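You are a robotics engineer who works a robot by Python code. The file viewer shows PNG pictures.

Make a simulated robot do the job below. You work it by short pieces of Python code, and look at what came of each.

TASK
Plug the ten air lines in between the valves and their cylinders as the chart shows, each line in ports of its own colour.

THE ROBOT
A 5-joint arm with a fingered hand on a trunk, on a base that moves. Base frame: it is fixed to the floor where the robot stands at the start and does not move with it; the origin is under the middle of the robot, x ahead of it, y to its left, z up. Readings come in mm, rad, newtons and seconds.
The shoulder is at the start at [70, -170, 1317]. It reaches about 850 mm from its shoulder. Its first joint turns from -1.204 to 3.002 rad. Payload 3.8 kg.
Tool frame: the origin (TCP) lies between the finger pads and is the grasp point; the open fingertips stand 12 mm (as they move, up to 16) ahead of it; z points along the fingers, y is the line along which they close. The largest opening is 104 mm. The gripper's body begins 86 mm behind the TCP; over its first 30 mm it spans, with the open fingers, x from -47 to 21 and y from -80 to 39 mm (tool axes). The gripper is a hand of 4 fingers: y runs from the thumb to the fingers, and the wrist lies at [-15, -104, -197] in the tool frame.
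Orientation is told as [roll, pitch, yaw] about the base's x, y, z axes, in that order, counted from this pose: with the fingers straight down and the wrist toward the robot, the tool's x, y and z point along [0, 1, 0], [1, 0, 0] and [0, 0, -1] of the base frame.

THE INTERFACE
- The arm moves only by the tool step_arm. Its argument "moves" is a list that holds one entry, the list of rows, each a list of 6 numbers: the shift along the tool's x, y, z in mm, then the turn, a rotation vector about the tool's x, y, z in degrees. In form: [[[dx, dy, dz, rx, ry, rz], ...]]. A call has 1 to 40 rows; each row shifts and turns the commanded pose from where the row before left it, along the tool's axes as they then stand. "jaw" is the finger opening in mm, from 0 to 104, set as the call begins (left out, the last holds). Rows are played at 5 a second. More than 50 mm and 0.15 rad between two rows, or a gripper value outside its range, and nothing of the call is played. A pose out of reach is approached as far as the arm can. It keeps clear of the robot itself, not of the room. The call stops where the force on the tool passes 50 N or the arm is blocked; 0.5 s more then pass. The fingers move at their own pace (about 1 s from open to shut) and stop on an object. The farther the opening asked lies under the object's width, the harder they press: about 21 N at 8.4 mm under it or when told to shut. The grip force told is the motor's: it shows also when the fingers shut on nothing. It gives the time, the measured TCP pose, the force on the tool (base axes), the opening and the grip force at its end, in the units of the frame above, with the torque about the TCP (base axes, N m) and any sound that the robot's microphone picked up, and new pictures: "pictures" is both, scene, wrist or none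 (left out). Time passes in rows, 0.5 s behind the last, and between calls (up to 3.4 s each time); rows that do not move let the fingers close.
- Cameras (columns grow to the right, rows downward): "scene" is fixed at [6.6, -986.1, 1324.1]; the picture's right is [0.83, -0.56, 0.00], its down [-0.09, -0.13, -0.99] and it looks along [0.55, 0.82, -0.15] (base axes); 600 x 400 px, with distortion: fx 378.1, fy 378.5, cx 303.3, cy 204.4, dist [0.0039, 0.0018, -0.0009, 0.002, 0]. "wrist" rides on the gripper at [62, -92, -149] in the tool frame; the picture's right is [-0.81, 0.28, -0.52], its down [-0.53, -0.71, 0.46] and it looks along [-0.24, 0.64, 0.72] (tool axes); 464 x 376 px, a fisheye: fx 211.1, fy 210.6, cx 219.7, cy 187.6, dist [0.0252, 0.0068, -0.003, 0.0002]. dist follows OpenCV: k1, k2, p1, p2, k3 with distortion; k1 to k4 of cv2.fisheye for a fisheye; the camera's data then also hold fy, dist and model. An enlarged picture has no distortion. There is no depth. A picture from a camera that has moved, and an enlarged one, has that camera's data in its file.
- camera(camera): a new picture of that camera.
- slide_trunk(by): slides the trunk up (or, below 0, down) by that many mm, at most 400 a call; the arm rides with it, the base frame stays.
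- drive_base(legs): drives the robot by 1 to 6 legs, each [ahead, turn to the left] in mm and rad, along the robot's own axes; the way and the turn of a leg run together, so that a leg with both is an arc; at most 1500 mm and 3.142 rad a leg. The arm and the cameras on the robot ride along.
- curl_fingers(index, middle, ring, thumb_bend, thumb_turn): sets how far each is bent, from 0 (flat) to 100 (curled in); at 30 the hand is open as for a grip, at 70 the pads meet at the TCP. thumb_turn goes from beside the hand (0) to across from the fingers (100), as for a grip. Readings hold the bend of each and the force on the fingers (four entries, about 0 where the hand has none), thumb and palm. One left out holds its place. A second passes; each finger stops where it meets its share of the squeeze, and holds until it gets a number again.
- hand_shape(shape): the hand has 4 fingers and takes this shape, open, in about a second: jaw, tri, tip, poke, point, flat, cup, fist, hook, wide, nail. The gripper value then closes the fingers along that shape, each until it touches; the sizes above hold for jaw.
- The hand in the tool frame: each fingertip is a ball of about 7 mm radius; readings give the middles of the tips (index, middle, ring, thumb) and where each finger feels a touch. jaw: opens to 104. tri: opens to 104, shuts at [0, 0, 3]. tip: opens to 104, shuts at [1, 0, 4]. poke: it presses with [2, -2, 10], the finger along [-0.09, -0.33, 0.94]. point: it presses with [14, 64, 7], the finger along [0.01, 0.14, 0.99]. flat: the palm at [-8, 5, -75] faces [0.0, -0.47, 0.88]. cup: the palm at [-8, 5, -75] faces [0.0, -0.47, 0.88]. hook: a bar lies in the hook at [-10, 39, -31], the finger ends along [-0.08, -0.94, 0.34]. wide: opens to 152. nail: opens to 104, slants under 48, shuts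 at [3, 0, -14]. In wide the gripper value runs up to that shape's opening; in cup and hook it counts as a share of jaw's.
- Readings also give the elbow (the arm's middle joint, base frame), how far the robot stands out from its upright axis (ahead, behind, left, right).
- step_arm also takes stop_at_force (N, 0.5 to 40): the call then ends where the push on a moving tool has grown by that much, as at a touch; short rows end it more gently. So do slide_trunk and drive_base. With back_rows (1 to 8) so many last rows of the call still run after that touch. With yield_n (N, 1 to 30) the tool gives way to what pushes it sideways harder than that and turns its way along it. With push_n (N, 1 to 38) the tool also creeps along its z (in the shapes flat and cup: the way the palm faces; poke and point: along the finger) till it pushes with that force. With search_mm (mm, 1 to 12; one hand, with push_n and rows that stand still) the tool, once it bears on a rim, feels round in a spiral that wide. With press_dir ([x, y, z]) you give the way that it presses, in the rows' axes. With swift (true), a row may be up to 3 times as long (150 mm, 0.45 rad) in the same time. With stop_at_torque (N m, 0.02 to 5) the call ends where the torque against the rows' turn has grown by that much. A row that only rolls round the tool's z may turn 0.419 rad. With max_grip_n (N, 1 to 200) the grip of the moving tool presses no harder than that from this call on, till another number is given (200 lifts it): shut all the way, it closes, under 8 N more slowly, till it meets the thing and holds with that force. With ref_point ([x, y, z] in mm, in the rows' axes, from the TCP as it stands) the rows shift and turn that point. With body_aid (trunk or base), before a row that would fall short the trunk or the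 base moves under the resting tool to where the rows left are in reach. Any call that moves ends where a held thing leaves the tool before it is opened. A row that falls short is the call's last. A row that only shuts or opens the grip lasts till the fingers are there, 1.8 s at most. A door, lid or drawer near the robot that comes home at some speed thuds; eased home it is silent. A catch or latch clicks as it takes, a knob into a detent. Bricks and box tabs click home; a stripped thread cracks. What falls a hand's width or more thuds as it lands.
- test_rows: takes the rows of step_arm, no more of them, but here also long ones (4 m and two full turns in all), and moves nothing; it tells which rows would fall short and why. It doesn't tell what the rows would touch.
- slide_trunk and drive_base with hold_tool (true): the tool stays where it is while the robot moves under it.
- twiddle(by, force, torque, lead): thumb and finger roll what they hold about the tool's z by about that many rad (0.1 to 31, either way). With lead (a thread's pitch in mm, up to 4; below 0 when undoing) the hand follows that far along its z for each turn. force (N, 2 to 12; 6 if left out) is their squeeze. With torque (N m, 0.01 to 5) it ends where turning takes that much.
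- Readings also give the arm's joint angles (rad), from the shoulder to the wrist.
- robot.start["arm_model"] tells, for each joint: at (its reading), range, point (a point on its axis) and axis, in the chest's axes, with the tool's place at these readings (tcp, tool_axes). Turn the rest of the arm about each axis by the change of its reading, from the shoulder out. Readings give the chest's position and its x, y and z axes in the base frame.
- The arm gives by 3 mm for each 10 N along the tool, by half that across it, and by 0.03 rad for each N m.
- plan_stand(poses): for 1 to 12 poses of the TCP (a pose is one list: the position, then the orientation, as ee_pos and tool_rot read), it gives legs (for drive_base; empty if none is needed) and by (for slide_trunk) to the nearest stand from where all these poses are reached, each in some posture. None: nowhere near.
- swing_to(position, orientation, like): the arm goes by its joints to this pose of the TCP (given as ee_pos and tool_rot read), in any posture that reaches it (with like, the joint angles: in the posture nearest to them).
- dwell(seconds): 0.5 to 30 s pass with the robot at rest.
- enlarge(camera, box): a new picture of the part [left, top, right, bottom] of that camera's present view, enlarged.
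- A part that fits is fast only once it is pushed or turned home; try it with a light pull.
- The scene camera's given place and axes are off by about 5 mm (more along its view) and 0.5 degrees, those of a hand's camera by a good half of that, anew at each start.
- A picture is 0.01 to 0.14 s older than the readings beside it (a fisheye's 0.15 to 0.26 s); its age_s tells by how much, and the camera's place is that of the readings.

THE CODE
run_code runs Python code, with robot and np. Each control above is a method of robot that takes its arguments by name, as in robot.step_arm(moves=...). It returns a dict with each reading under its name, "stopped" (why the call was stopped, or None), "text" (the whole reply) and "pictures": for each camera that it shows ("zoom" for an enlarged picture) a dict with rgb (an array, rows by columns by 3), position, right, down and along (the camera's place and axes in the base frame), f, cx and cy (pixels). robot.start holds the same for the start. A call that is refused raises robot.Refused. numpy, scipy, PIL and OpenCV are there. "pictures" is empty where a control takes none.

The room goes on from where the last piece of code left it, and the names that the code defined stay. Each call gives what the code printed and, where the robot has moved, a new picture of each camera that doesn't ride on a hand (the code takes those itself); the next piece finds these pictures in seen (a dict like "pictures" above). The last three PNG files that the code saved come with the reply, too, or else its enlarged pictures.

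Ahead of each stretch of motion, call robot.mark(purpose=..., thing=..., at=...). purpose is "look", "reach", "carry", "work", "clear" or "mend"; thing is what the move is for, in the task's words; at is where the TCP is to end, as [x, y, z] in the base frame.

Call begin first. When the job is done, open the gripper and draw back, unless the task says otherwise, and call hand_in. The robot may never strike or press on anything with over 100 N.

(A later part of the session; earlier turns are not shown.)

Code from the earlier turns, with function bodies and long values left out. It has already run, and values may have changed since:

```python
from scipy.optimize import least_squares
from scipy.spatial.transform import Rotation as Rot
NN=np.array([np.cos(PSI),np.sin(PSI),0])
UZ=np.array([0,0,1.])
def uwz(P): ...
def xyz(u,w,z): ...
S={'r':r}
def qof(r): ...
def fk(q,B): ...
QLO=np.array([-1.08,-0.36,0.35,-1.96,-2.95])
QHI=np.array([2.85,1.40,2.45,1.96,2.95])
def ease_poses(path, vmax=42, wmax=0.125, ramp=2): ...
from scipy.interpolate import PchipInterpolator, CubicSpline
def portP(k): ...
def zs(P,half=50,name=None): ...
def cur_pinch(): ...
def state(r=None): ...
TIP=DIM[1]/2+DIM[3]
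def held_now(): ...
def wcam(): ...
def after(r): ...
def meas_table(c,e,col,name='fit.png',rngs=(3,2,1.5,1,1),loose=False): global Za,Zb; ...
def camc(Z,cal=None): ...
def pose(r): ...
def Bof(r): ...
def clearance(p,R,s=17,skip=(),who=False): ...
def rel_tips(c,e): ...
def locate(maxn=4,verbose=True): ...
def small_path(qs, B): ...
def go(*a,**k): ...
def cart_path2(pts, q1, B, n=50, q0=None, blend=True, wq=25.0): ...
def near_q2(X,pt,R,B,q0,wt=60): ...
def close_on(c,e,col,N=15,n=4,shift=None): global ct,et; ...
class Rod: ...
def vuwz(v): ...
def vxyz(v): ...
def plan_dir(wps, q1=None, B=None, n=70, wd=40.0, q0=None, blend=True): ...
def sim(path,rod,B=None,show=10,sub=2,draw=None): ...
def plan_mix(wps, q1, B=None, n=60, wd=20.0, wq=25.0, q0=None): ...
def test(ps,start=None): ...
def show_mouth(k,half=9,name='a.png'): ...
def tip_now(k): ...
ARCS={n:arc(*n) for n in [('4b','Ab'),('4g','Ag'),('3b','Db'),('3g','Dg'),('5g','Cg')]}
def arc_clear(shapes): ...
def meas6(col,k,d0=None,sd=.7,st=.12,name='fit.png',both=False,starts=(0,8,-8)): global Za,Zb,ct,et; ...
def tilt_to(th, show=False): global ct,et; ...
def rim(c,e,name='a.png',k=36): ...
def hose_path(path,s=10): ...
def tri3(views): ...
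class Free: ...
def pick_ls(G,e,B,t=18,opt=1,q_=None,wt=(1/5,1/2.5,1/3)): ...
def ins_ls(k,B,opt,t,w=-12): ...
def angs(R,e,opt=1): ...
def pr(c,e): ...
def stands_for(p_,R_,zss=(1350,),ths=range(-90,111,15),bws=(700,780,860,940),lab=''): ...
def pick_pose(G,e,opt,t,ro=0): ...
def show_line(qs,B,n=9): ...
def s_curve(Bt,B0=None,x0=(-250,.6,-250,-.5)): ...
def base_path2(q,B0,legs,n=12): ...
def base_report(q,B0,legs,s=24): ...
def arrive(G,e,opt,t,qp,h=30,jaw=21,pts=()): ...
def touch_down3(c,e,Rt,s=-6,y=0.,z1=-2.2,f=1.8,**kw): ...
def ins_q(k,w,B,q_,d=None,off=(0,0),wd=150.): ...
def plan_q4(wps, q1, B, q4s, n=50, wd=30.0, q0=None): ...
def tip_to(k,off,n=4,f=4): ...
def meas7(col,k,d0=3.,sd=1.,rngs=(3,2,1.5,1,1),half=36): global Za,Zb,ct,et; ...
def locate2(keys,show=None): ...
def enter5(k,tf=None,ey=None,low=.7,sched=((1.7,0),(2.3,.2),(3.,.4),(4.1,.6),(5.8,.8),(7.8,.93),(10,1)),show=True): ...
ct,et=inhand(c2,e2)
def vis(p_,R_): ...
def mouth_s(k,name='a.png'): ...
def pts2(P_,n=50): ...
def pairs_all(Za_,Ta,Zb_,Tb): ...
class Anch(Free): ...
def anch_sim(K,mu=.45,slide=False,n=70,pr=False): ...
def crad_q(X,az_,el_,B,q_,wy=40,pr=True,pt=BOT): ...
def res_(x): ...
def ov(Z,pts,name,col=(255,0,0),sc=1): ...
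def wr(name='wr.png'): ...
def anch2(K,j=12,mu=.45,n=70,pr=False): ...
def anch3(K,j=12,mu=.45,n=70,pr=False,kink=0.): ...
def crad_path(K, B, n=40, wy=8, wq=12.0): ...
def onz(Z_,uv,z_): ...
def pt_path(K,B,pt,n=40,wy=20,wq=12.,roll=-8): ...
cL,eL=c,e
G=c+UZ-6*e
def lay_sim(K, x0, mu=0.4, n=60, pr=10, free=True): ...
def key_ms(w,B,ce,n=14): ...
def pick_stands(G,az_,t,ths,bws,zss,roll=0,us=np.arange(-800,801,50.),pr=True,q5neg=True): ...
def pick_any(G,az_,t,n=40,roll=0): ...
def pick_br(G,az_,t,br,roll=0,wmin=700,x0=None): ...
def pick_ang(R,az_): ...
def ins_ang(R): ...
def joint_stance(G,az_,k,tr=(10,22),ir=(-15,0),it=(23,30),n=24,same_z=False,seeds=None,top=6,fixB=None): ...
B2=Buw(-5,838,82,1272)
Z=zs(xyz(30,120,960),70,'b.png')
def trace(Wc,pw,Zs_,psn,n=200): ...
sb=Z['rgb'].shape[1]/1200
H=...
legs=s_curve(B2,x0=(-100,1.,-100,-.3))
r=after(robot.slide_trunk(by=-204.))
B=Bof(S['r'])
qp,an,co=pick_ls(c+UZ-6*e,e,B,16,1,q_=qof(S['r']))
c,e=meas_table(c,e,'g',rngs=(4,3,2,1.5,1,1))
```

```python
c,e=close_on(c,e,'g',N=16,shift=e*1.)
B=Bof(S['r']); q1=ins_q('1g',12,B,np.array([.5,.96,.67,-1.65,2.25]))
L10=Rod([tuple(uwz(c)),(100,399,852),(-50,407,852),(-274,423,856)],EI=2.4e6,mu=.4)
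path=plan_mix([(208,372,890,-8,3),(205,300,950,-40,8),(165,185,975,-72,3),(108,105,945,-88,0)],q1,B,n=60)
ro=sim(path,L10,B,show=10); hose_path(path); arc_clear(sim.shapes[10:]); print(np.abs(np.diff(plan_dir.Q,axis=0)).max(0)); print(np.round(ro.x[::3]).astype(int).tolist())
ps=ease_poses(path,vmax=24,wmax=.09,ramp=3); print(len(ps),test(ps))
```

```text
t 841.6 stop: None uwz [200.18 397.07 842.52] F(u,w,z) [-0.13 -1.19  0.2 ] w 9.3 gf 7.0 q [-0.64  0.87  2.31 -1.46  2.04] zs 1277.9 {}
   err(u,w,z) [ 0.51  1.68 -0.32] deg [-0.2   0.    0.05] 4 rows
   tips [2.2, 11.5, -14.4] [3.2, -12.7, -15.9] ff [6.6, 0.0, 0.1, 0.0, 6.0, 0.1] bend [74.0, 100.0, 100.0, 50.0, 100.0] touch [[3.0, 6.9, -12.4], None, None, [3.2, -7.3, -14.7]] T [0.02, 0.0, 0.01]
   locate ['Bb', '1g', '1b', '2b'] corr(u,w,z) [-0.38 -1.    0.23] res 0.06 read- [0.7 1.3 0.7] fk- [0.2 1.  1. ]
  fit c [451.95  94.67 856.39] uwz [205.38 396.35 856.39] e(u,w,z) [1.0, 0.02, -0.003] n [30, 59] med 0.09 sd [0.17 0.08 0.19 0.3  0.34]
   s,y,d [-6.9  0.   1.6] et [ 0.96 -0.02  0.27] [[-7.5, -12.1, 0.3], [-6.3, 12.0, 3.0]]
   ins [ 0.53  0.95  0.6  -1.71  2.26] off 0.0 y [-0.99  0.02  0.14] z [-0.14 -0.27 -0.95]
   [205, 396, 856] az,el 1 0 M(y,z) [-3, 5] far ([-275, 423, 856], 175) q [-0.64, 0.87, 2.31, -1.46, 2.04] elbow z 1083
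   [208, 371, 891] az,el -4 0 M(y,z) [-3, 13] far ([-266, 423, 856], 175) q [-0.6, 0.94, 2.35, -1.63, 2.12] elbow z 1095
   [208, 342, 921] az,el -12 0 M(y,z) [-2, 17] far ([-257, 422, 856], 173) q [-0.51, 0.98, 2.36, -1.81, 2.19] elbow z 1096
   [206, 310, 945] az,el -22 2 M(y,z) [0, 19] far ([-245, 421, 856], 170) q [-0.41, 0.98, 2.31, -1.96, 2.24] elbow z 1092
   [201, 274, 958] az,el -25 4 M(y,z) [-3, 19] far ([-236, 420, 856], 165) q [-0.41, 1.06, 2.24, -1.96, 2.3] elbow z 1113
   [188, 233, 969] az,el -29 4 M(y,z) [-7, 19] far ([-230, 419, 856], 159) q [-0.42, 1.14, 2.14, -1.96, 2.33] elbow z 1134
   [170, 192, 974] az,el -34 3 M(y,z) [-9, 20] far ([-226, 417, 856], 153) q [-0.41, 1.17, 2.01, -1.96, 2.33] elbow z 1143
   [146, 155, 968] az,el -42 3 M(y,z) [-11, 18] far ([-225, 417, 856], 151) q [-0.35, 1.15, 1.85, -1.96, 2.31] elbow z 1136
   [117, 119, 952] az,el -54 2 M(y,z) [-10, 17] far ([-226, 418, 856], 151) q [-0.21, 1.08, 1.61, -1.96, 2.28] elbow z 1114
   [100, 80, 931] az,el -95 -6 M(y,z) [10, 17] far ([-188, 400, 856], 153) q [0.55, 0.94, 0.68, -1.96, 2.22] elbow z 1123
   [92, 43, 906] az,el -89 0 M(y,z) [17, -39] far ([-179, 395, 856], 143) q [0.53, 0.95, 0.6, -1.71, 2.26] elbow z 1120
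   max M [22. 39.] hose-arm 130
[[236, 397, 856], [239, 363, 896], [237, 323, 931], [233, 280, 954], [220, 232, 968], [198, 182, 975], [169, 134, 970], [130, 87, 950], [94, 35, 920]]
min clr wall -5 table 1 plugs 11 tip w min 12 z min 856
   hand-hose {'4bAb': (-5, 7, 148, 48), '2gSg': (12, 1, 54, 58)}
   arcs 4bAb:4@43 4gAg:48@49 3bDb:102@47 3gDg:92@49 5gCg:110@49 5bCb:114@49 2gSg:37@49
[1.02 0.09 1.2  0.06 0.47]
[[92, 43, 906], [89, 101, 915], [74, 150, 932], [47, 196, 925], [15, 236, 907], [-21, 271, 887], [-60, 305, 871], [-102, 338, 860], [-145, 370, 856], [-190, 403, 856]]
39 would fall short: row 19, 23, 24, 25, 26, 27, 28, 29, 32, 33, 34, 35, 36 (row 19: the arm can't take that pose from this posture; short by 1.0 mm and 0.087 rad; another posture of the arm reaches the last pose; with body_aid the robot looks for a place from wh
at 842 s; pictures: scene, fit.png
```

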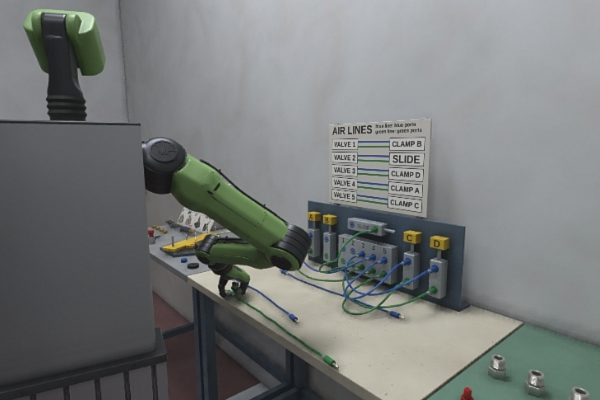

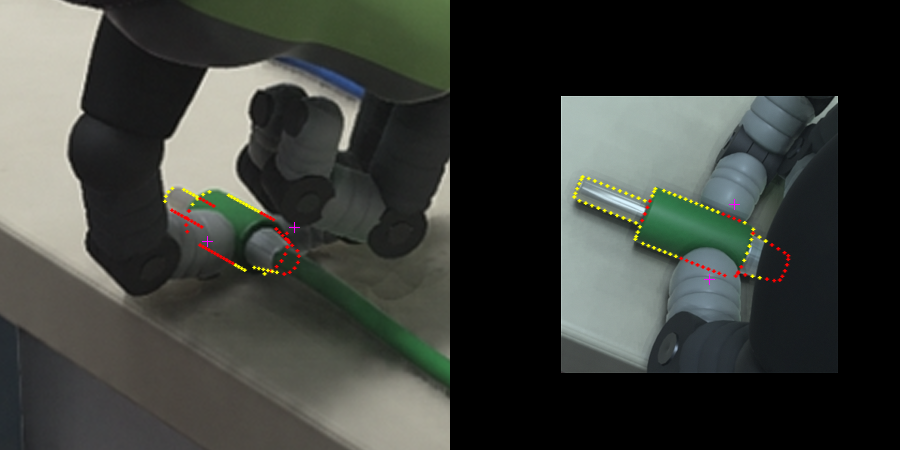

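```python
q0_=qof(S['r']); q1=ins_q('1g',14,B,q1)
path=cart_path2([xyz(204,372,890),xyz(200,300,945),xyz(160,190,965),xyz(112,115,950),xyz(94,72,920)],q1,B,n=60); plan_dir.Q=cart_path2.Q
ro=sim(path,L10,B,show=12); hose_path(path); arc_clear(sim.shapes[10:]); print(np.abs(np.diff(plan_dir.Q,axis=0)).max(0))
ps=ease_poses(path,vmax=24,wmax=.09,ramp=3); print(len(ps),test(ps))
```

```text
ins [ 0.52  0.95  0.61 -1.72  2.26] off 0.0 y [-0.99  0.02  0.15] z [-0.15 -0.27 -0.95]
   [205, 396, 856] az,el 1 0 M(y,z) [-3, 5] far ([-275, 423, 856], 175) q [-0.64, 0.87, 2.31, -1.46, 2.04] elbow z 1083
   [211, 376, 885] az,el 0 -1 M(y,z) [-5, 13] far ([-265, 423, 856], 175) q [-0.61, 0.95, 2.34, -1.57, 2.05] elbow z 1098
   [211, 350, 911] az,el -2 -3 M(y,z) [-7, 18] far ([-257, 422, 856], 172) q [-0.57, 1.01, 2.35, -1.7, 2.07] elbow z 1109
   [209, 320, 934] az,el -8 -4 M(y,z) [-7, 21] far ([-248, 421, 856], 167) q [-0.5, 1.04, 2.33, -1.82, 2.08] elbow z 1113
   [205, 289, 947] az,el -17 -4 M(y,z) [-7, 22] far ([-240, 420, 856], 164) q [-0.41, 1.04, 2.26, -1.92, 2.09] elbow z 1108
   [196, 255, 955] az,el -22 -4 M(y,z) [-9, 23] far ([-235, 418, 856], 161) q [-0.38, 1.07, 2.17, -1.96, 2.1] elbow z 1115
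   [182, 220, 961] az,el -26 -6 M(y,z) [-11, 23] far ([-232, 417, 856], 156) q [-0.38, 1.12, 2.07, -1.96, 2.11] elbow z 1128
   [167, 187, 963] az,el -32 -6 M(y,z) [-12, 23] far ([-229, 416, 856], 151) q [-0.35, 1.13, 1.96, -1.96, 2.11] elbow z 1131
   [148, 155, 960] az,el -40 -5 M(y,z) [-12, 22] far ([-228, 416, 856], 149) q [-0.3, 1.12, 1.82, -1.96, 2.11] elbow z 1127
   [126, 125, 953] az,el -49 -4 M(y,z) [-11, 21] far ([-227, 416, 856], 149) q [-0.2, 1.08, 1.64, -1.96, 2.11] elbow z 1115
   [105, 95, 940] az,el -101 -18 M(y,z) [21, 33] far ([-191, 398, 856], 153) q [0.81, 0.96, 0.39, -1.96, 2.12] elbow z 1163
   [94, 68, 921] az,el -93 -3 M(y,z) [16, -16] far ([-190, 397, 856], 152) q [0.51, 0.94, 0.68, -1.89, 2.25] elbow z 1117
   [92, 45, 906] az,el -90 0 M(y,z) [19, -40] far ([-183, 393, 856], 144) q [0.52, 0.95, 0.61, -1.72, 2.26] elbow z 1119
   max M [21. 40.] hose-arm 130
[[236, 397, 856], [242, 366, 894], [240, 323, 927], [233, 272, 946], [216, 221, 956], [192, 170, 960], [161, 122, 955], [128, 75, 943], [92, 32, 916]]
min clr wall -4 table 1 plugs 13 tip w min 14 z min 856
   hand-hose {'4bAb': (-7, 7, 148, 46), '2gSg': (10, 1, 54, 58)}
   arcs 4bAb:2@42 4gAg:48@49 3bDb:101@46 3gDg:92@49 5gCg:98@39 5bCb:106@39 2gSg:34@39
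[0.86 0.08 1.04 0.04 0.05]
35 would fall short: row 22, 23, 27, 30, 32 (row 22: joint 4 at its end (1 is at the shoulder); short by 1.0 mm and 0.07 rad; another posture of the arm reaches the last pose; with body_aid the robot looks for a place from which the rows are in reach)
fingertips
at 842 s; pictures: scene
```

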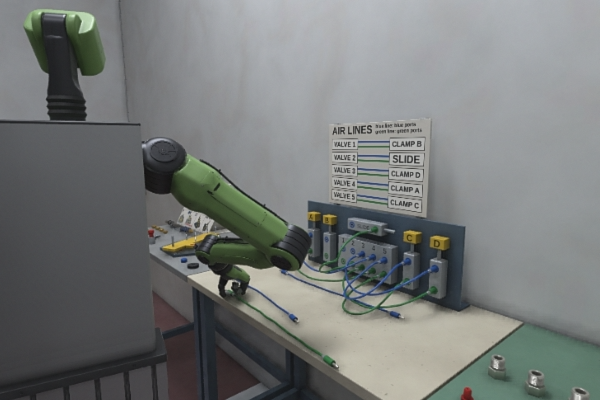

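```python
path=plan_q4([(208,372,890,-4,2),(202,300,950,-28,10),(165,195,985,-52,14),(118,125,972,-72,12),(96,78,930,-87,4)],q1,B,[-1.58,-1.85,-1.88,-1.88,-1.86],n=70,wd=20)
ro=sim(path,L10,B,show=12); hose_path(path); arc_clear(sim.shapes[10:]); print(np.abs(np.diff(plan_dir.Q,axis=0)).max(0))
ps=ease_poses(path,vmax=26,wmax=.09,ramp=3); print(len(ps),test(ps))
```

```text
[205, 396, 856] az,el 1 0 M(y,z) [-3, 5] far ([-275, 423, 856], 175) q [-0.64, 0.87, 2.31, -1.46, 2.04] elbow z 1083
   [208, 378, 883] az,el -2 1 M(y,z) [-3, 11] far ([-269, 423, 856], 175) q [-0.64, 0.95, 2.35, -1.55, 2.16] elbow z 1101
   [208, 358, 905] az,el -8 3 M(y,z) [-2, 13] far ([-263, 423, 856], 175) q [-0.62, 1.01, 2.36, -1.65, 2.28] elbow z 1113
   [206, 336, 925] az,el -15 6 M(y,z) [0, 14] far ([-257, 422, 856], 173) q [-0.58, 1.04, 2.36, -1.75, 2.39] elbow z 1118
   [204, 313, 942] az,el -22 10 M(y,z) [1, 14] far ([-249, 422, 856], 171) q [-0.55, 1.07, 2.34, -1.83, 2.49] elbow z 1123
   [200, 287, 956] az,el -26 14 M(y,z) [1, 13] far ([-241, 421, 856], 168) q [-0.55, 1.13, 2.31, -1.86, 2.61] elbow z 1139
   [191, 257, 970] az,el -30 19 M(y,z) [0, 12] far ([-234, 420, 856], 164) q [-0.58, 1.21, 2.25, -1.87, 2.75] elbow z 1161
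   [178, 224, 980] az,el -33 23 M(y,z) [-1, 10] far ([-228, 419, 856], 160) q [-0.62, 1.28, 2.18, -1.88, 2.86] elbow z 1180
   [165, 193, 984] az,el -37 25 M(y,z) [-2, 9] far ([-224, 418, 856], 155) q [-0.61, 1.29, 2.08, -1.88, 2.91] elbow z 1182
   [146, 164, 982] az,el -42 26 M(y,z) [-3, 9] far ([-222, 417, 856], 154) q [-0.57, 1.26, 1.97, -1.88, 2.91] elbow z 1174
   [126, 136, 975] az,el -48 26 M(y,z) [-4, 8] far ([-222, 418, 856], 153) q [-0.5, 1.21, 1.83, -1.89, 2.86] elbow z 1159
   [111, 111, 964] az,el -56 24 M(y,z) [-2, 8] far ([-221, 418, 856], 150) q [-0.36, 1.14, 1.68, -1.88, 2.75] elbow z 1134
   [100, 89, 940] az,el -66 18 M(y,z) [19, -46] far ([-220, 418, 856], 146) q [-0.16, 1.05, 1.45, -1.87, 2.6] elbow z 1104
   [94, 64, 920] az,el -76 10 M(y,z) [33, -61] far ([-206, 408, 856], 141) q [0.11, 0.98, 1.12, -1.83, 2.42] elbow z 1091
   [92, 45, 906] az,el -90 0 M(y,z) [26, -39] far ([-188, 395, 856], 142) q [0.52, 0.95, 0.61, -1.72, 2.26] elbow z 1119
   max M [35. 63.] hose-arm 122
[[236, 397, 856], [238, 363, 898], [235, 323, 933], [228, 280, 961], [211, 229, 986], [187, 176, 998], [153, 128, 992], [123, 83, 972], [102, 40, 930]]
min clr wall 8 table 1 plugs 13 tip w min 14 z min 856
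   hand-hose {'4bAb': (5, 16, 148, 58), '2gSg': (9, 1, 54, 68)}
   arcs 4bAb:2@46 4gAg:48@56 3bDb:91@57 3gDg:92@57 5gCg:98@58 5bCb:99@57 2gSg:22@57
[0.33 0.02 0.39 0.04 0.11]
28 every row is in reach
fingertips at the last pose, as now bent (base frame): [[809.0, 11.0, 910.0], [784.0, 29.0, 946.0], [766.0, 29.0, 948.0], [806.0, 35.0, 908.0]]
at 842 s; pictures: scene
```

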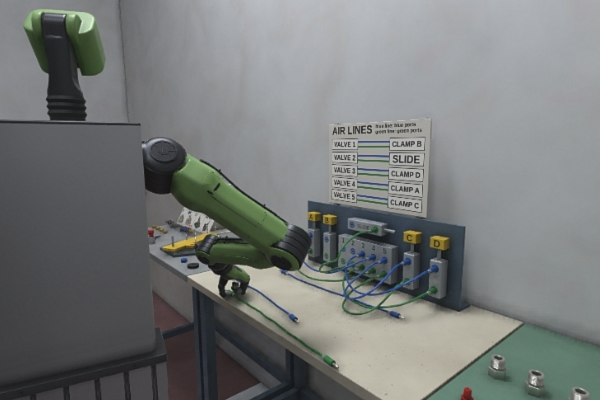

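```python
def q45(X,q4,q5,B,q_):
    def res(x): p,R=fk(np.r_[x,q4,q5],B); return np.r_[p+R@ct-xyz(*X),.5*(x-q_[:3])]
    return np.r_[least_squares(res,np.clip(q_[:3],QLO[:3]+.04,QHI[:3]-.04),bounds=(QLO[:3]+.02,QHI[:3]-.02)).x,q4,q5]
QK=[qof(S['r'])]
for X_,a4,a5 in [((208,372,890),-1.58,2.12),((200,295,948),-1.85,2.38),((163,195,980),-1.9,2.6),((118,125,975),-1.9,2.62),((98,82,938),-1.86,2.5)]: QK.append(q45(X_,a4,a5,B,QK[-1]))
QK.append(q1)
def kpath(QK,B,n=70):
    qs=np.array(QK); P=np.array([fk(q,B)[0] for q in qs]); d=np.r_[0,np.cumsum(np.linalg.norm(np.diff(P,axis=0),axis=1)+100*np.linalg.norm(np.diff(qs,axis=0),axis=1))]; f=PchipInterpolator(d,qs)
    plan_dir.Q=Q=f(np.linspace(0,d[-1],n)); out=[fk(q,B) for q in Q]; pm,Rm=pose(S['r']); dp=pm-out[0][0]; dR=Rot.from_matrix(Rm@out[0][1].T).as_rotvec()
    return [(a+dp*(1-i/(n-1)),Rot.from_rotvec(dR*(1-i/(n-1))).as_matrix()@b) for i,(a,b) in enumerate(out)]
path=kpath(QK,B); ro=sim(path,L10,B,show=12); hose_path(path); arc_clear(sim.shapes[10:])
ps=ease_poses(path,vmax=26,wmax=.09,ramp=3); print(len(ps),test(ps))
```

```text
[205, 396, 856] az,el 1 0 M(y,z) [-3, 5] far ([-275, 423, 856], 175) q [-0.64, 0.87, 2.31, -1.46, 2.04] elbow z 1083
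   [208, 376, 887] az,el 0 0 M(y,z) [-5, 13] far ([-267, 423, 856], 175) q [-0.63, 0.97, 2.35, -1.56, 2.11] elbow z 1104
   [205, 346, 908] az,el -6 0 M(y,z) [-5, 15] far ([-263, 423, 856], 173) q [-0.6, 1.03, 2.35, -1.68, 2.2] elbow z 1116
   [202, 315, 933] az,el -14 2 M(y,z) [-4, 17] far ([-254, 422, 856], 169) q [-0.56, 1.08, 2.33, -1.8, 2.3] elbow z 1125
   [199, 289, 951] az,el -19 5 M(y,z) [-4, 17] far ([-245, 421, 856], 166) q [-0.54, 1.14, 2.3, -1.86, 2.4] elbow z 1139
   [189, 255, 966] az,el -23 8 M(y,z) [-6, 17] far ([-239, 420, 856], 161) q [-0.56, 1.21, 2.24, -1.88, 2.5] elbow z 1161
   [174, 216, 978] az,el -27 9 M(y,z) [-9, 16] far ([-233, 418, 856], 155) q [-0.59, 1.28, 2.14, -1.9, 2.58] elbow z 1180
   [156, 183, 979] az,el -31 10 M(y,z) [-11, 15] far ([-231, 417, 856], 153) q [-0.59, 1.29, 2.04, -1.9, 2.61] elbow z 1183
   [136, 151, 978] az,el -38 13 M(y,z) [-9, 14] far ([-230, 417, 856], 149) q [-0.53, 1.26, 1.9, -1.9, 2.62] elbow z 1172
   [114, 120, 974] az,el -47 15 M(y,z) [-7, 13] far ([-229, 417, 856], 146) q [-0.44, 1.21, 1.75, -1.9, 2.62] elbow z 1154
   [101, 100, 956] az,el -56 15 M(y,z) [-4, 10] far ([-229, 417, 856], 145) q [-0.3, 1.12, 1.59, -1.88, 2.57] elbow z 1126
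   [98, 81, 938] az,el -66 14 M(y,z) [22, -30] far ([-224, 413, 856], 142) q [-0.12, 1.04, 1.39, -1.86, 2.5] elbow z 1103
   [94, 59, 928] az,el -75 11 M(y,z) [28, -39] far ([-210, 403, 856], 141) q [0.08, 1.0, 1.15, -1.82, 2.42] elbow z 1095
   [92, 46, 915] az,el -83 6 M(y,z) [30, -39] far ([-199, 395, 856], 141) q [0.31, 0.96, 0.87, -1.77, 2.34] elbow z 1101
   [92, 45, 906] az,el -90 0 M(y,z) [34, -37] far ([-195, 392, 856], 140) q [0.52, 0.95, 0.61, -1.72, 2.26] elbow z 1119
   max M [34. 39.] hose-arm 127
[[236, 397, 856], [237, 357, 899], [231, 301, 939], [220, 251, 967], [194, 187, 985], [159, 132, 985], [122, 83, 973], [108, 49, 943], [96, 17, 922]]
min clr wall 9 table 1 plugs 13 tip w min 13 z min 856
   hand-hose {'4bAb': (4, 9, 148, 52), '2gSg': (8, 1, 49, 68)}
   arcs 4bAb:2@41 4gAg:48@40 3bDb:88@53 3gDg:91@53 5gCg:91@47 5bCb:93@59 2gSg:18@59
27 every row is in reach
fingertips at the last pose, as now bent (base frame): [[809.0, 11.0, 910.0], [785.0, 29.0, 946.0], [767.0, 30.0, 948.0], [807.0, 35.0, 908.0]]
at 842 s; pictures: scene
```

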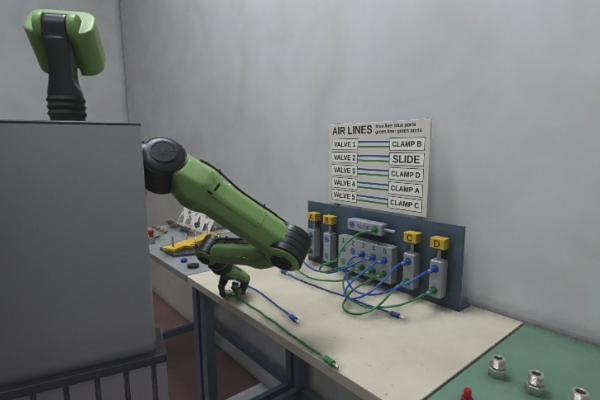

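```python
QK[-1]=q1=ins_q('1g',16,B,q1); path=kpath(QK,B); ps=ease_poses(path,vmax=26,wmax=.08,ramp=3)
robot.mark(purpose='carry',thing='green air line to valve 1',at=[float(x) for x in ps[-1][0]])
r=go(ps); print(r['stopped']); state(); locate(); c,e=meas6('g','1g',d0=1.,starts=(0,)); rim(c,e); Z=zs(xyz(0,220,900),90,'b.png')
```

```text
ins [ 0.51  0.94  0.63 -1.73  2.27] off 0.0 y [-0.99  0.02  0.16] z [-0.16 -0.27 -0.95]
t 848.1 stop: None uwz [ 92.86  53.87 892.17] F(u,w,z) [-0.96  0.41  0.1 ] w 8.9 gf 7.3 q [ 0.51  0.94  0.63 -1.73  2.27] zs 1277.9 {}
   err(u,w,z) [ 3.74  1.74 -0.83] deg [ 0.28 -0.13  0.07] 30 rows
None
   tips [2.2, 11.5, -14.4] [2.2, -13.7, -16.0] ff [5.6, 0.1, 0.1, 0.0, 5.9, 0.0] bend [74.0, 100.0, 100.0, 50.0, 100.0] touch [[3.0, 5.4, -13.1], None, None, [3.0, -8.3, -14.1]] T [0.03, 0.01, 0.05]
   locate ['Bb', '1b', 'Bg', '1g'] corr(u,w,z) [-1.39 -0.5   0.06] res 0.07 read- [3.3 1.3 1.3] fk- [1.1 2.  1.7]
   et [ 0.95 -0.06  0.32] e [ 0.03 -1.   -0.05] off-axis 3.5 s,y,d [-7.7 -0.9  1.2] TIP [ 5.02 17.28 -2.73]
   model angle to camera 0.3 -> sagitta 1.2 px (4.40 px/deg)
at 850 s; pictures: scene, fit.png, a.png, b.png
```

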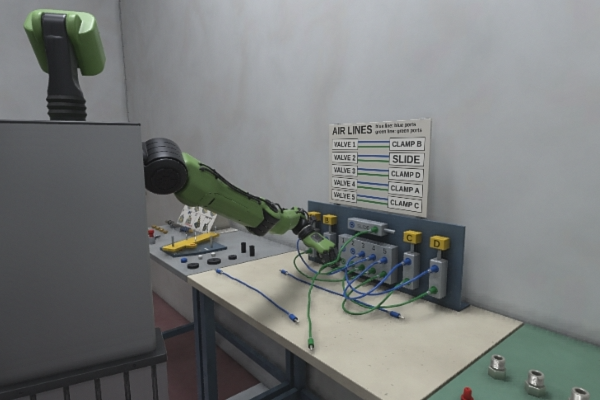

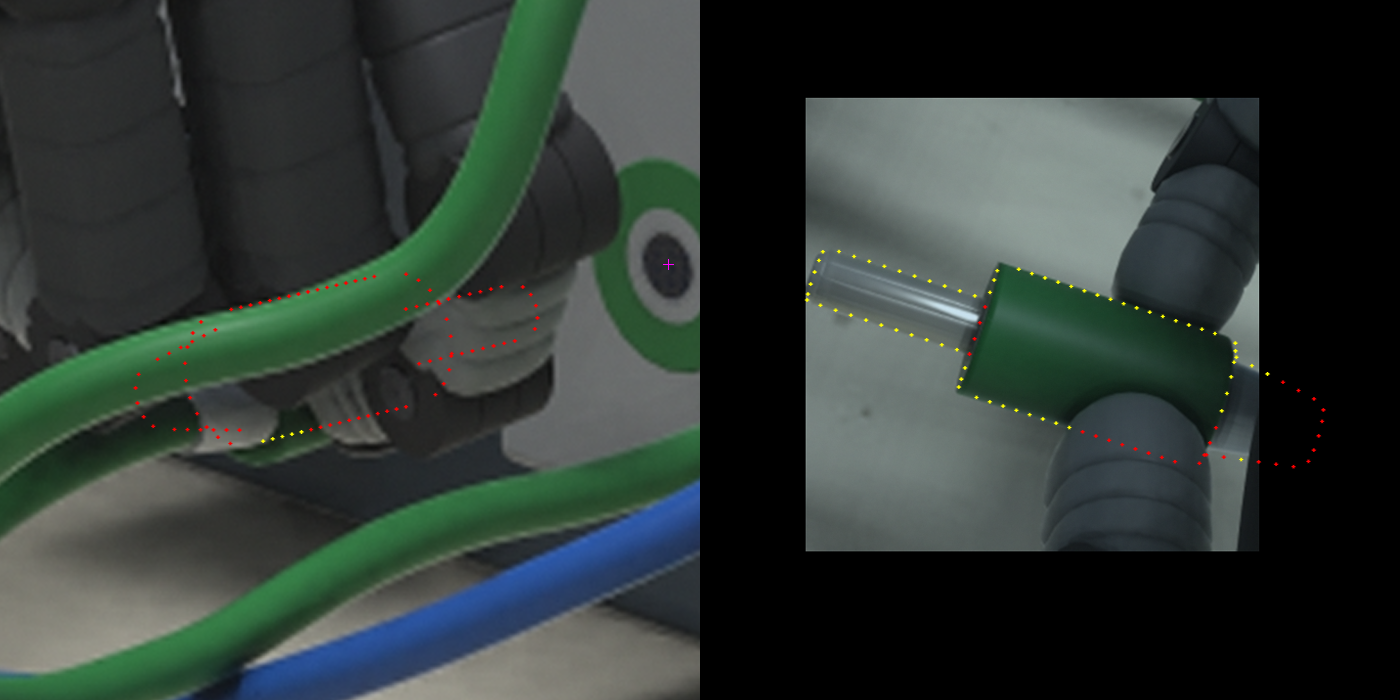

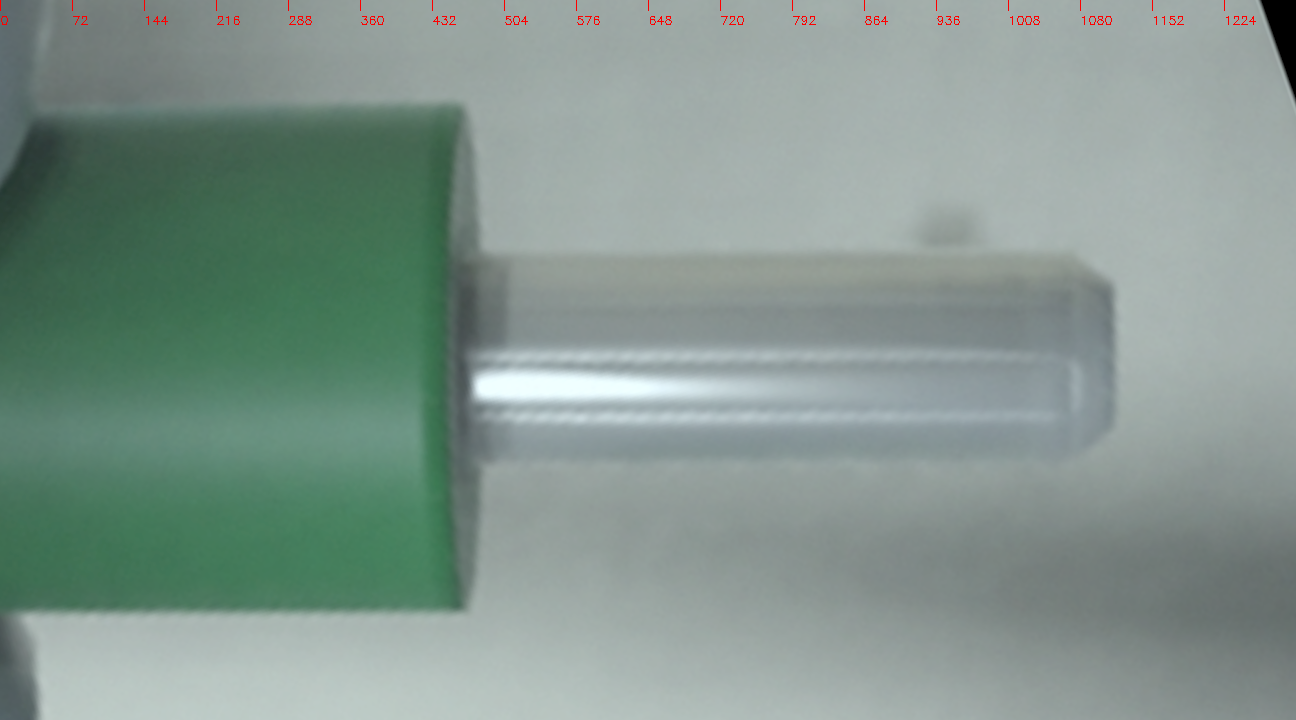

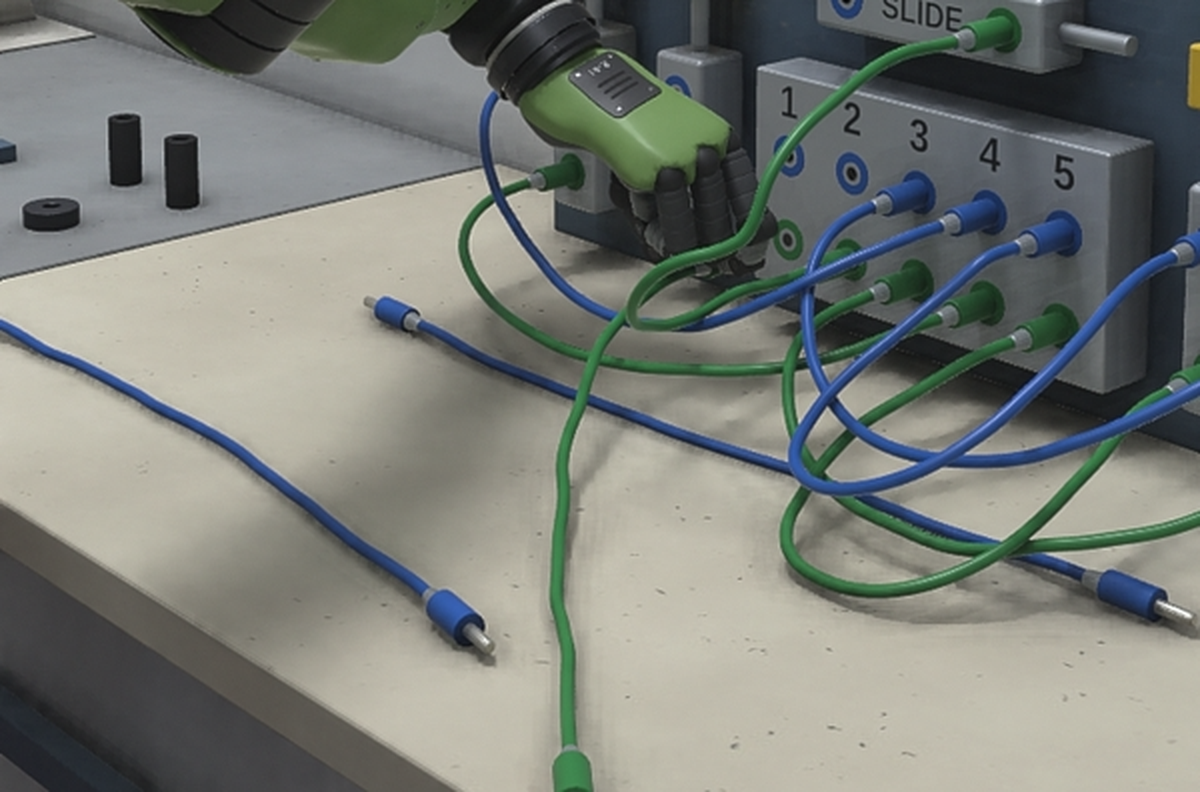

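```python
c,e=tilt_to(3.8); print(tip_now('1g'),et)
def tip_to2(k,off,tf,n=5,f=4,run=True):
    B=Bof(S['r']); R=pose(S['r'])[1]; q=qof(S['r']); tp=ct+et*TIP; c,e=held_now(); T0=c+e*TIP; X1=portP(k)+vxyz(off); qs=[]
    ef=np.array([np.cos(np.radians(tf)),et[1],np.sin(np.radians(tf))]); ef/=np.linalg.norm(ef)
    def res(q_): p_,R_=fk(q_,B); return np.r_[p_+R_@tp-X1,150*(R_@ef-NN),2*(q_-q)]
    rv=Rot.from_matrix(fk(least_squares(res,q,bounds=(QLO+.02,QHI-.03)).x,B)[1]@R.T).as_rotvec()
    for i in range(n): g=(i+1)/n; g=g*g*(3-2*g)*.5+.5*g; q=near_q2(T0+(X1-T0)*g,tp,Rot.from_rotvec(rv*g).as_matrix()@R,B,q); qs.append(q)
    ps=small_path(qs,B); print('   clr',np.round(clearance(*ps[-1],9,skip=(k,))),'q',q,'angles',np.round(ins_ang(ps[-1][1])))
    if run: r=go(ps,stop_at_force=f); state(); locate(); return r
r=tip_to2('1g',(0,4.5,0),20); c,e=meas6('g','1g',d0=1.,starts=(0,)); rim(c,e)
```

```text
(array([ 6.55, 17.31, -0.98]), array([ 0.07, -1.  , -0.01])) [ 0.96 -0.1   0.27]
   clr [ 3. 50.  7.] q [ 0.54  0.95  0.56 -1.65  2.36] angles [-5. 20. -5.]
t 851.8 stop: None uwz [ 88.31  40.91 889.57] F(u,w,z) [ 1.   -0.01  0.  ] w 8.9 gf 7.0 q [ 0.54  0.95  0.56 -1.65  2.36] zs 1277.9 {}
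   err(u,w,z) [ 0.24  1.12 -0.38] deg [-0.25  0.18  0.38] 5 rows
   tips [3.2, 10.7, -13.8] [2.2, -13.7, -16.0] ff [5.7, 0.1, 0.0, 0.0, 5.7, 0.1] bend [74.0, 100.0, 100.0, 50.0, 100.0] touch [[2.7, 5.6, -13.5], None, None, [2.7, -7.5, -13.6]] T [0.0, 0.03, 0.01]
   locate ['Bb', '1b', 'Bg', '1g'] corr(u,w,z) [ 0.8   0.99 -0.52] res 0.29 read- [3.2 1.3 2.4] fk- [3.5 1.5 1.9]
   et [ 0.94 -0.07  0.34] e [-0.01 -1.   -0.  ] off-axis 0.9 s,y,d [-7.  -0.5  1.3] TIP [-0.37  6.53 -3.67]
   model angle to camera -0.7 -> sagitta -3.1 px (4.40 px/deg)
at 852 s; pictures: scene, fit.png, a.png
```

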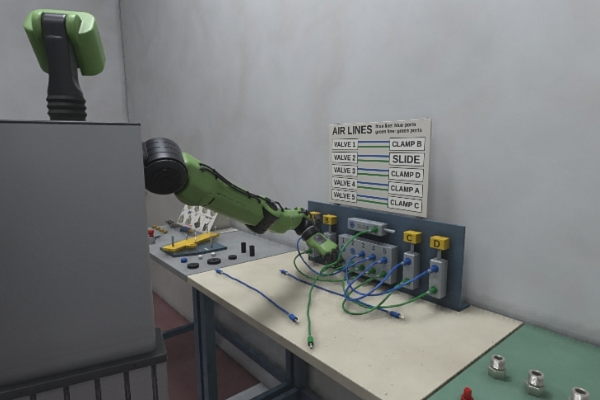

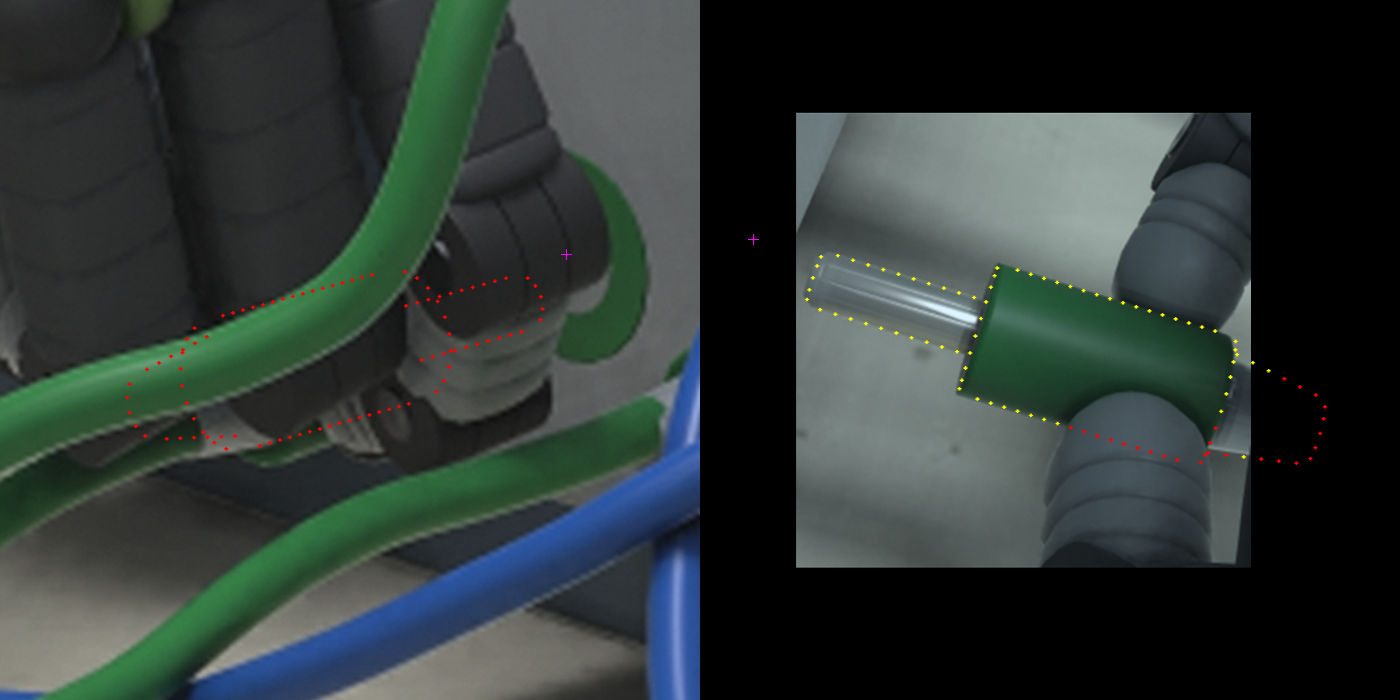

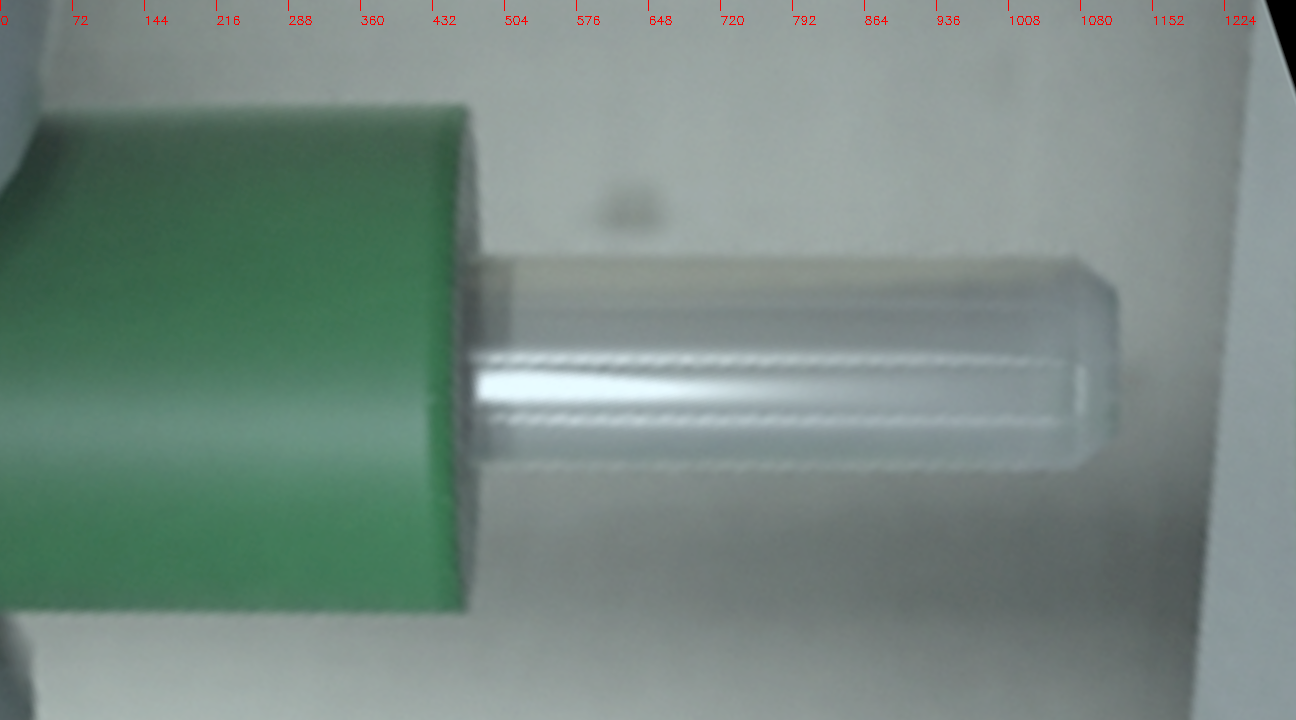

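```python
c,e=tilt_to(2.9); print(tip_now('1g'),et,np.round(uwz(camc(wcam())[0])),clearance(*pose(S['r']),9))
for tf in (25,28):
    for ey in (-.06,-.02): ps=enter5('1g',tf=tf,ey=ey,low=.4)
C=show_mouth('1g',12,'a.png'); wr(); Z=zs(xyz(170,30,1040),40,'b.png')
```

```text
(array([ 1.09,  6.58, -1.82]), array([ 0.02, -1.  ,  0.05])) [ 0.95 -0.1   0.29] [ 202.   25. 1042.] (5.576731061871698, 49.00342328981346, 8.769523520811703)
   turn 5.6 off-axis 3.0 end q [ 0.5   0.96  0.6  -1.59  2.4 ] min clr [ 0. 50.  3.] full [-3. 53.  3.] (27, 7, 1) NN in tool [ 0.91 -0.05  0.42]
   turn 6.4 off-axis 3.0 end q [ 0.46  0.96  0.64 -1.59  2.38] min clr [ 0. 50.  3.] full [ 1. 52.  3.] (27, 7, 1) NN in tool [ 0.91 -0.01  0.42]
   turn 8.4 off-axis 3.0 end q [ 0.44  0.96  0.66 -1.6   2.46] min clr [ 0. 50.  3.] full [ 6. 53.  3.] (27, 7, 1) NN in tool [ 0.88 -0.05  0.46]
   turn 9.1 off-axis 3.0 end q [ 0.41  0.96  0.7  -1.6   2.44] min clr [ 0. 50.  3.] full [10. 52.  4.] (27, 7, 1) NN in tool [ 0.88 -0.01  0.47]
at 852 s; pictures: a.png, wr.png, b.png
```

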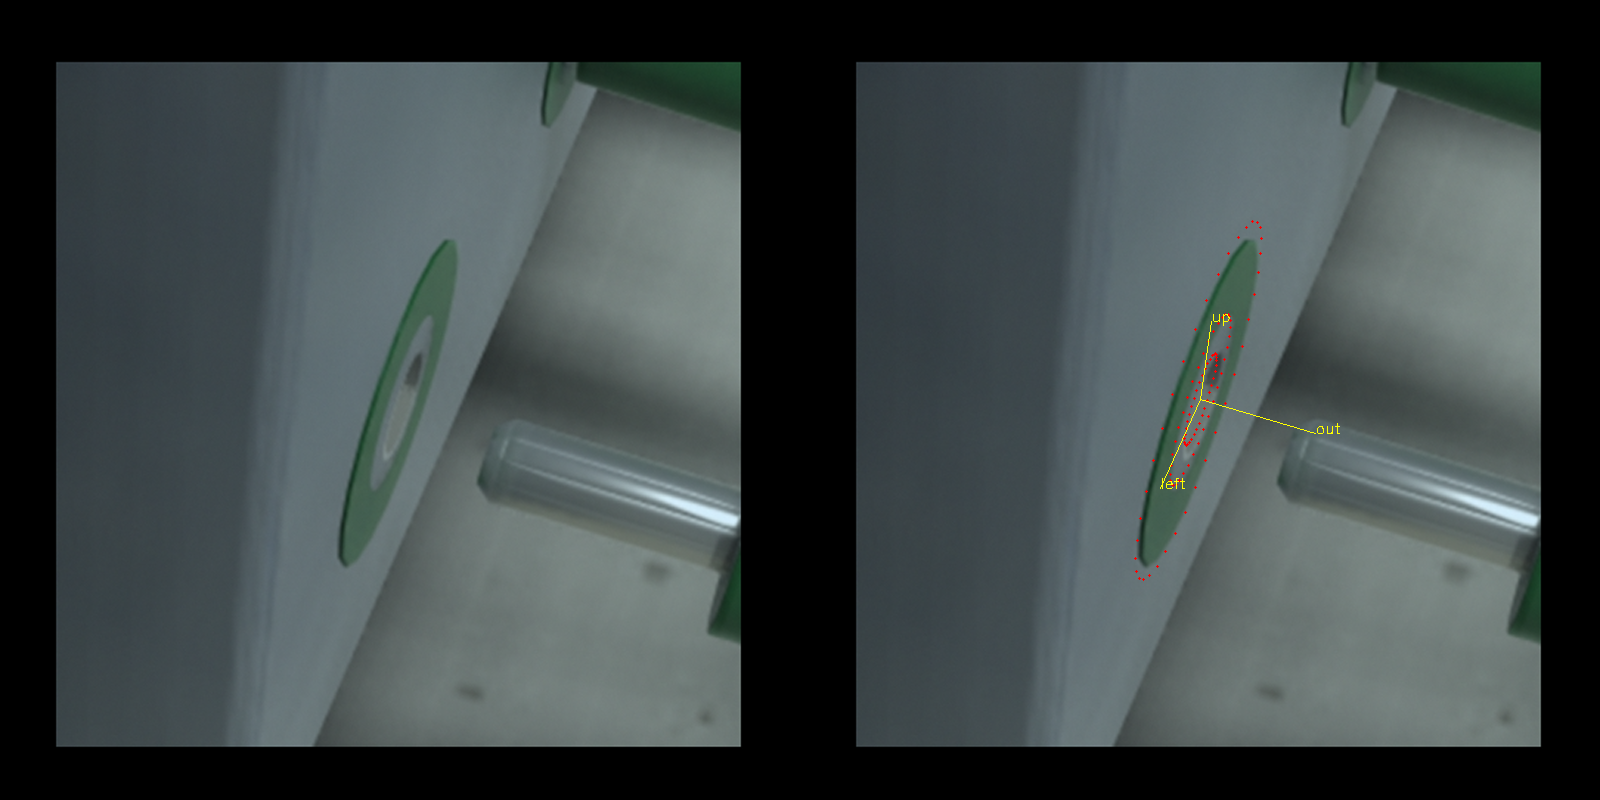

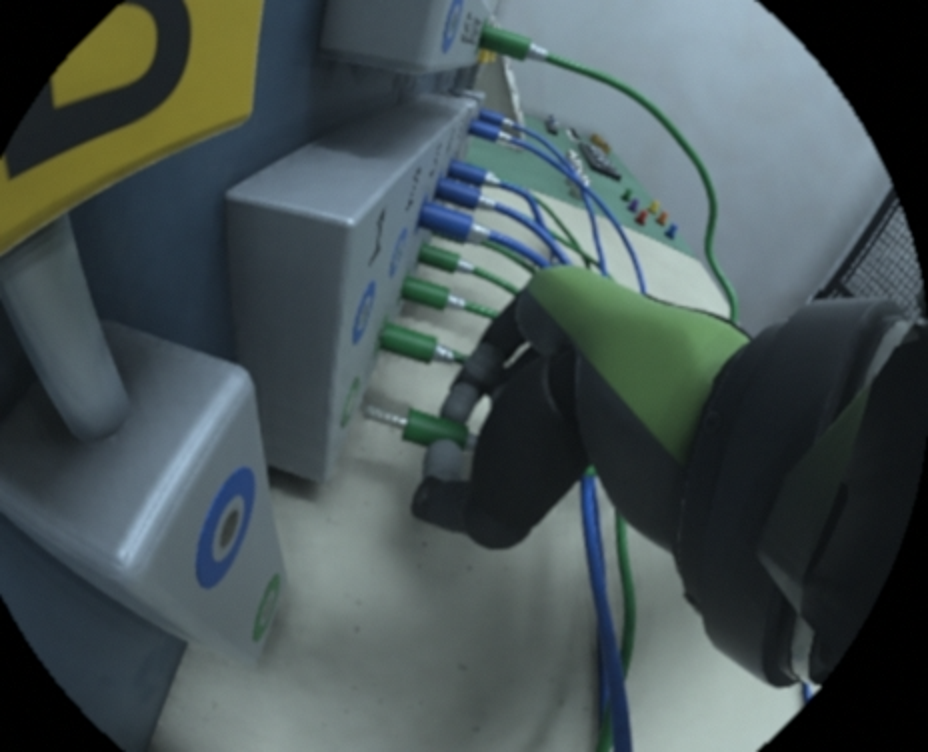

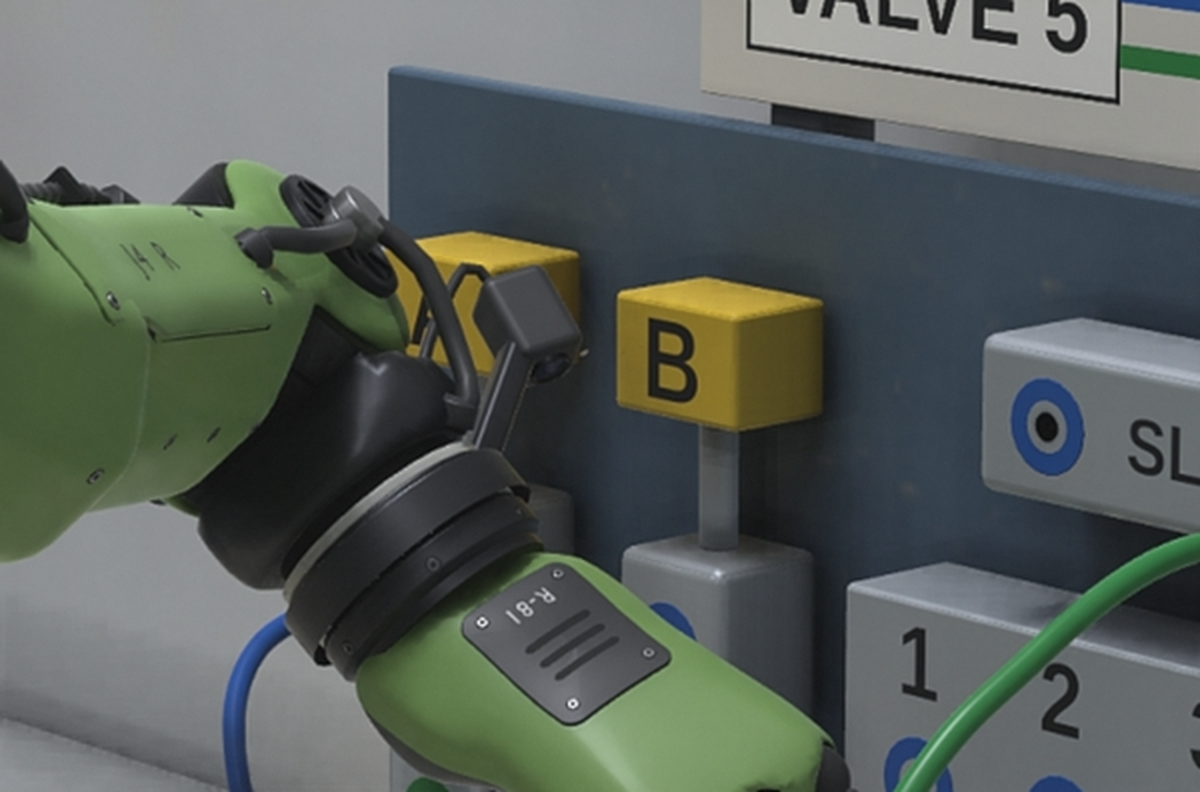

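```python
robot.mark(purpose='work',thing='green plug into the green port of valve 1',at=[float(x) for x in pose(S['r'])[0]+NN*24])
ps=enter5('1g',tf=27,ey=-.03,low=.3); r=go(ps,stop_at_force=4.5); state(); locate(); print(tip_now('1g'),ins_ang(pose(S['r'])[1])); C=show_mouth('1g',12,'a.png')
```

```text
turn 7.9 off-axis 3.0 end q [ 0.43  0.96  0.67 -1.6   2.43] min clr [ 0. 50.  3.] full [ 6. 52.  3.] (27, 7, 1) NN in tool [ 0.89 -0.02  0.45]
t 854.1 stop: stopped in row 9: the force on the tool changed by as much as was asked; the commanded pose now lies on the row's line, as far along as the tool got uwz [ 88.79  26.29 893.23] F(u,w,z) [ 0.46 -0.35 -0.3 ] w 8.3 gf 16.4 q [ 0.44  0.96  0.67 -1.61  2.42] zs 1277.9 {}
   err(u,w,z) [ 0.35  2.78 -0.24] deg [-0.05  0.52 -1.24] 9 rows
   tips [5.5, 10.1, -14.0] [3.0, -12.6, -15.1] ff [12.4, 0.0, 0.0, 0.0, 13.3, 0.0] bend [75.0, 100.0, 100.0, 50.0, 100.0] touch [[2.9, 5.4, -12.0], None, None, [3.6, -9.2, -13.4]] T [-0.02, 0.04, 0.01]
   locate ['Bb', '1b', 'Bg', '1g'] corr(u,w,z) [-1.88 -0.42 -0.04] res 0.14 read- [1.5 1.3 2.2] fk- [1.7 1.7 1.7]
(array([ 1.48, -7.3 ,  5.41]), array([ 0.07, -0.99,  0.15])) [-2.56 26.08 -5.95]
at 854 s; pictures: scene, a.png
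```

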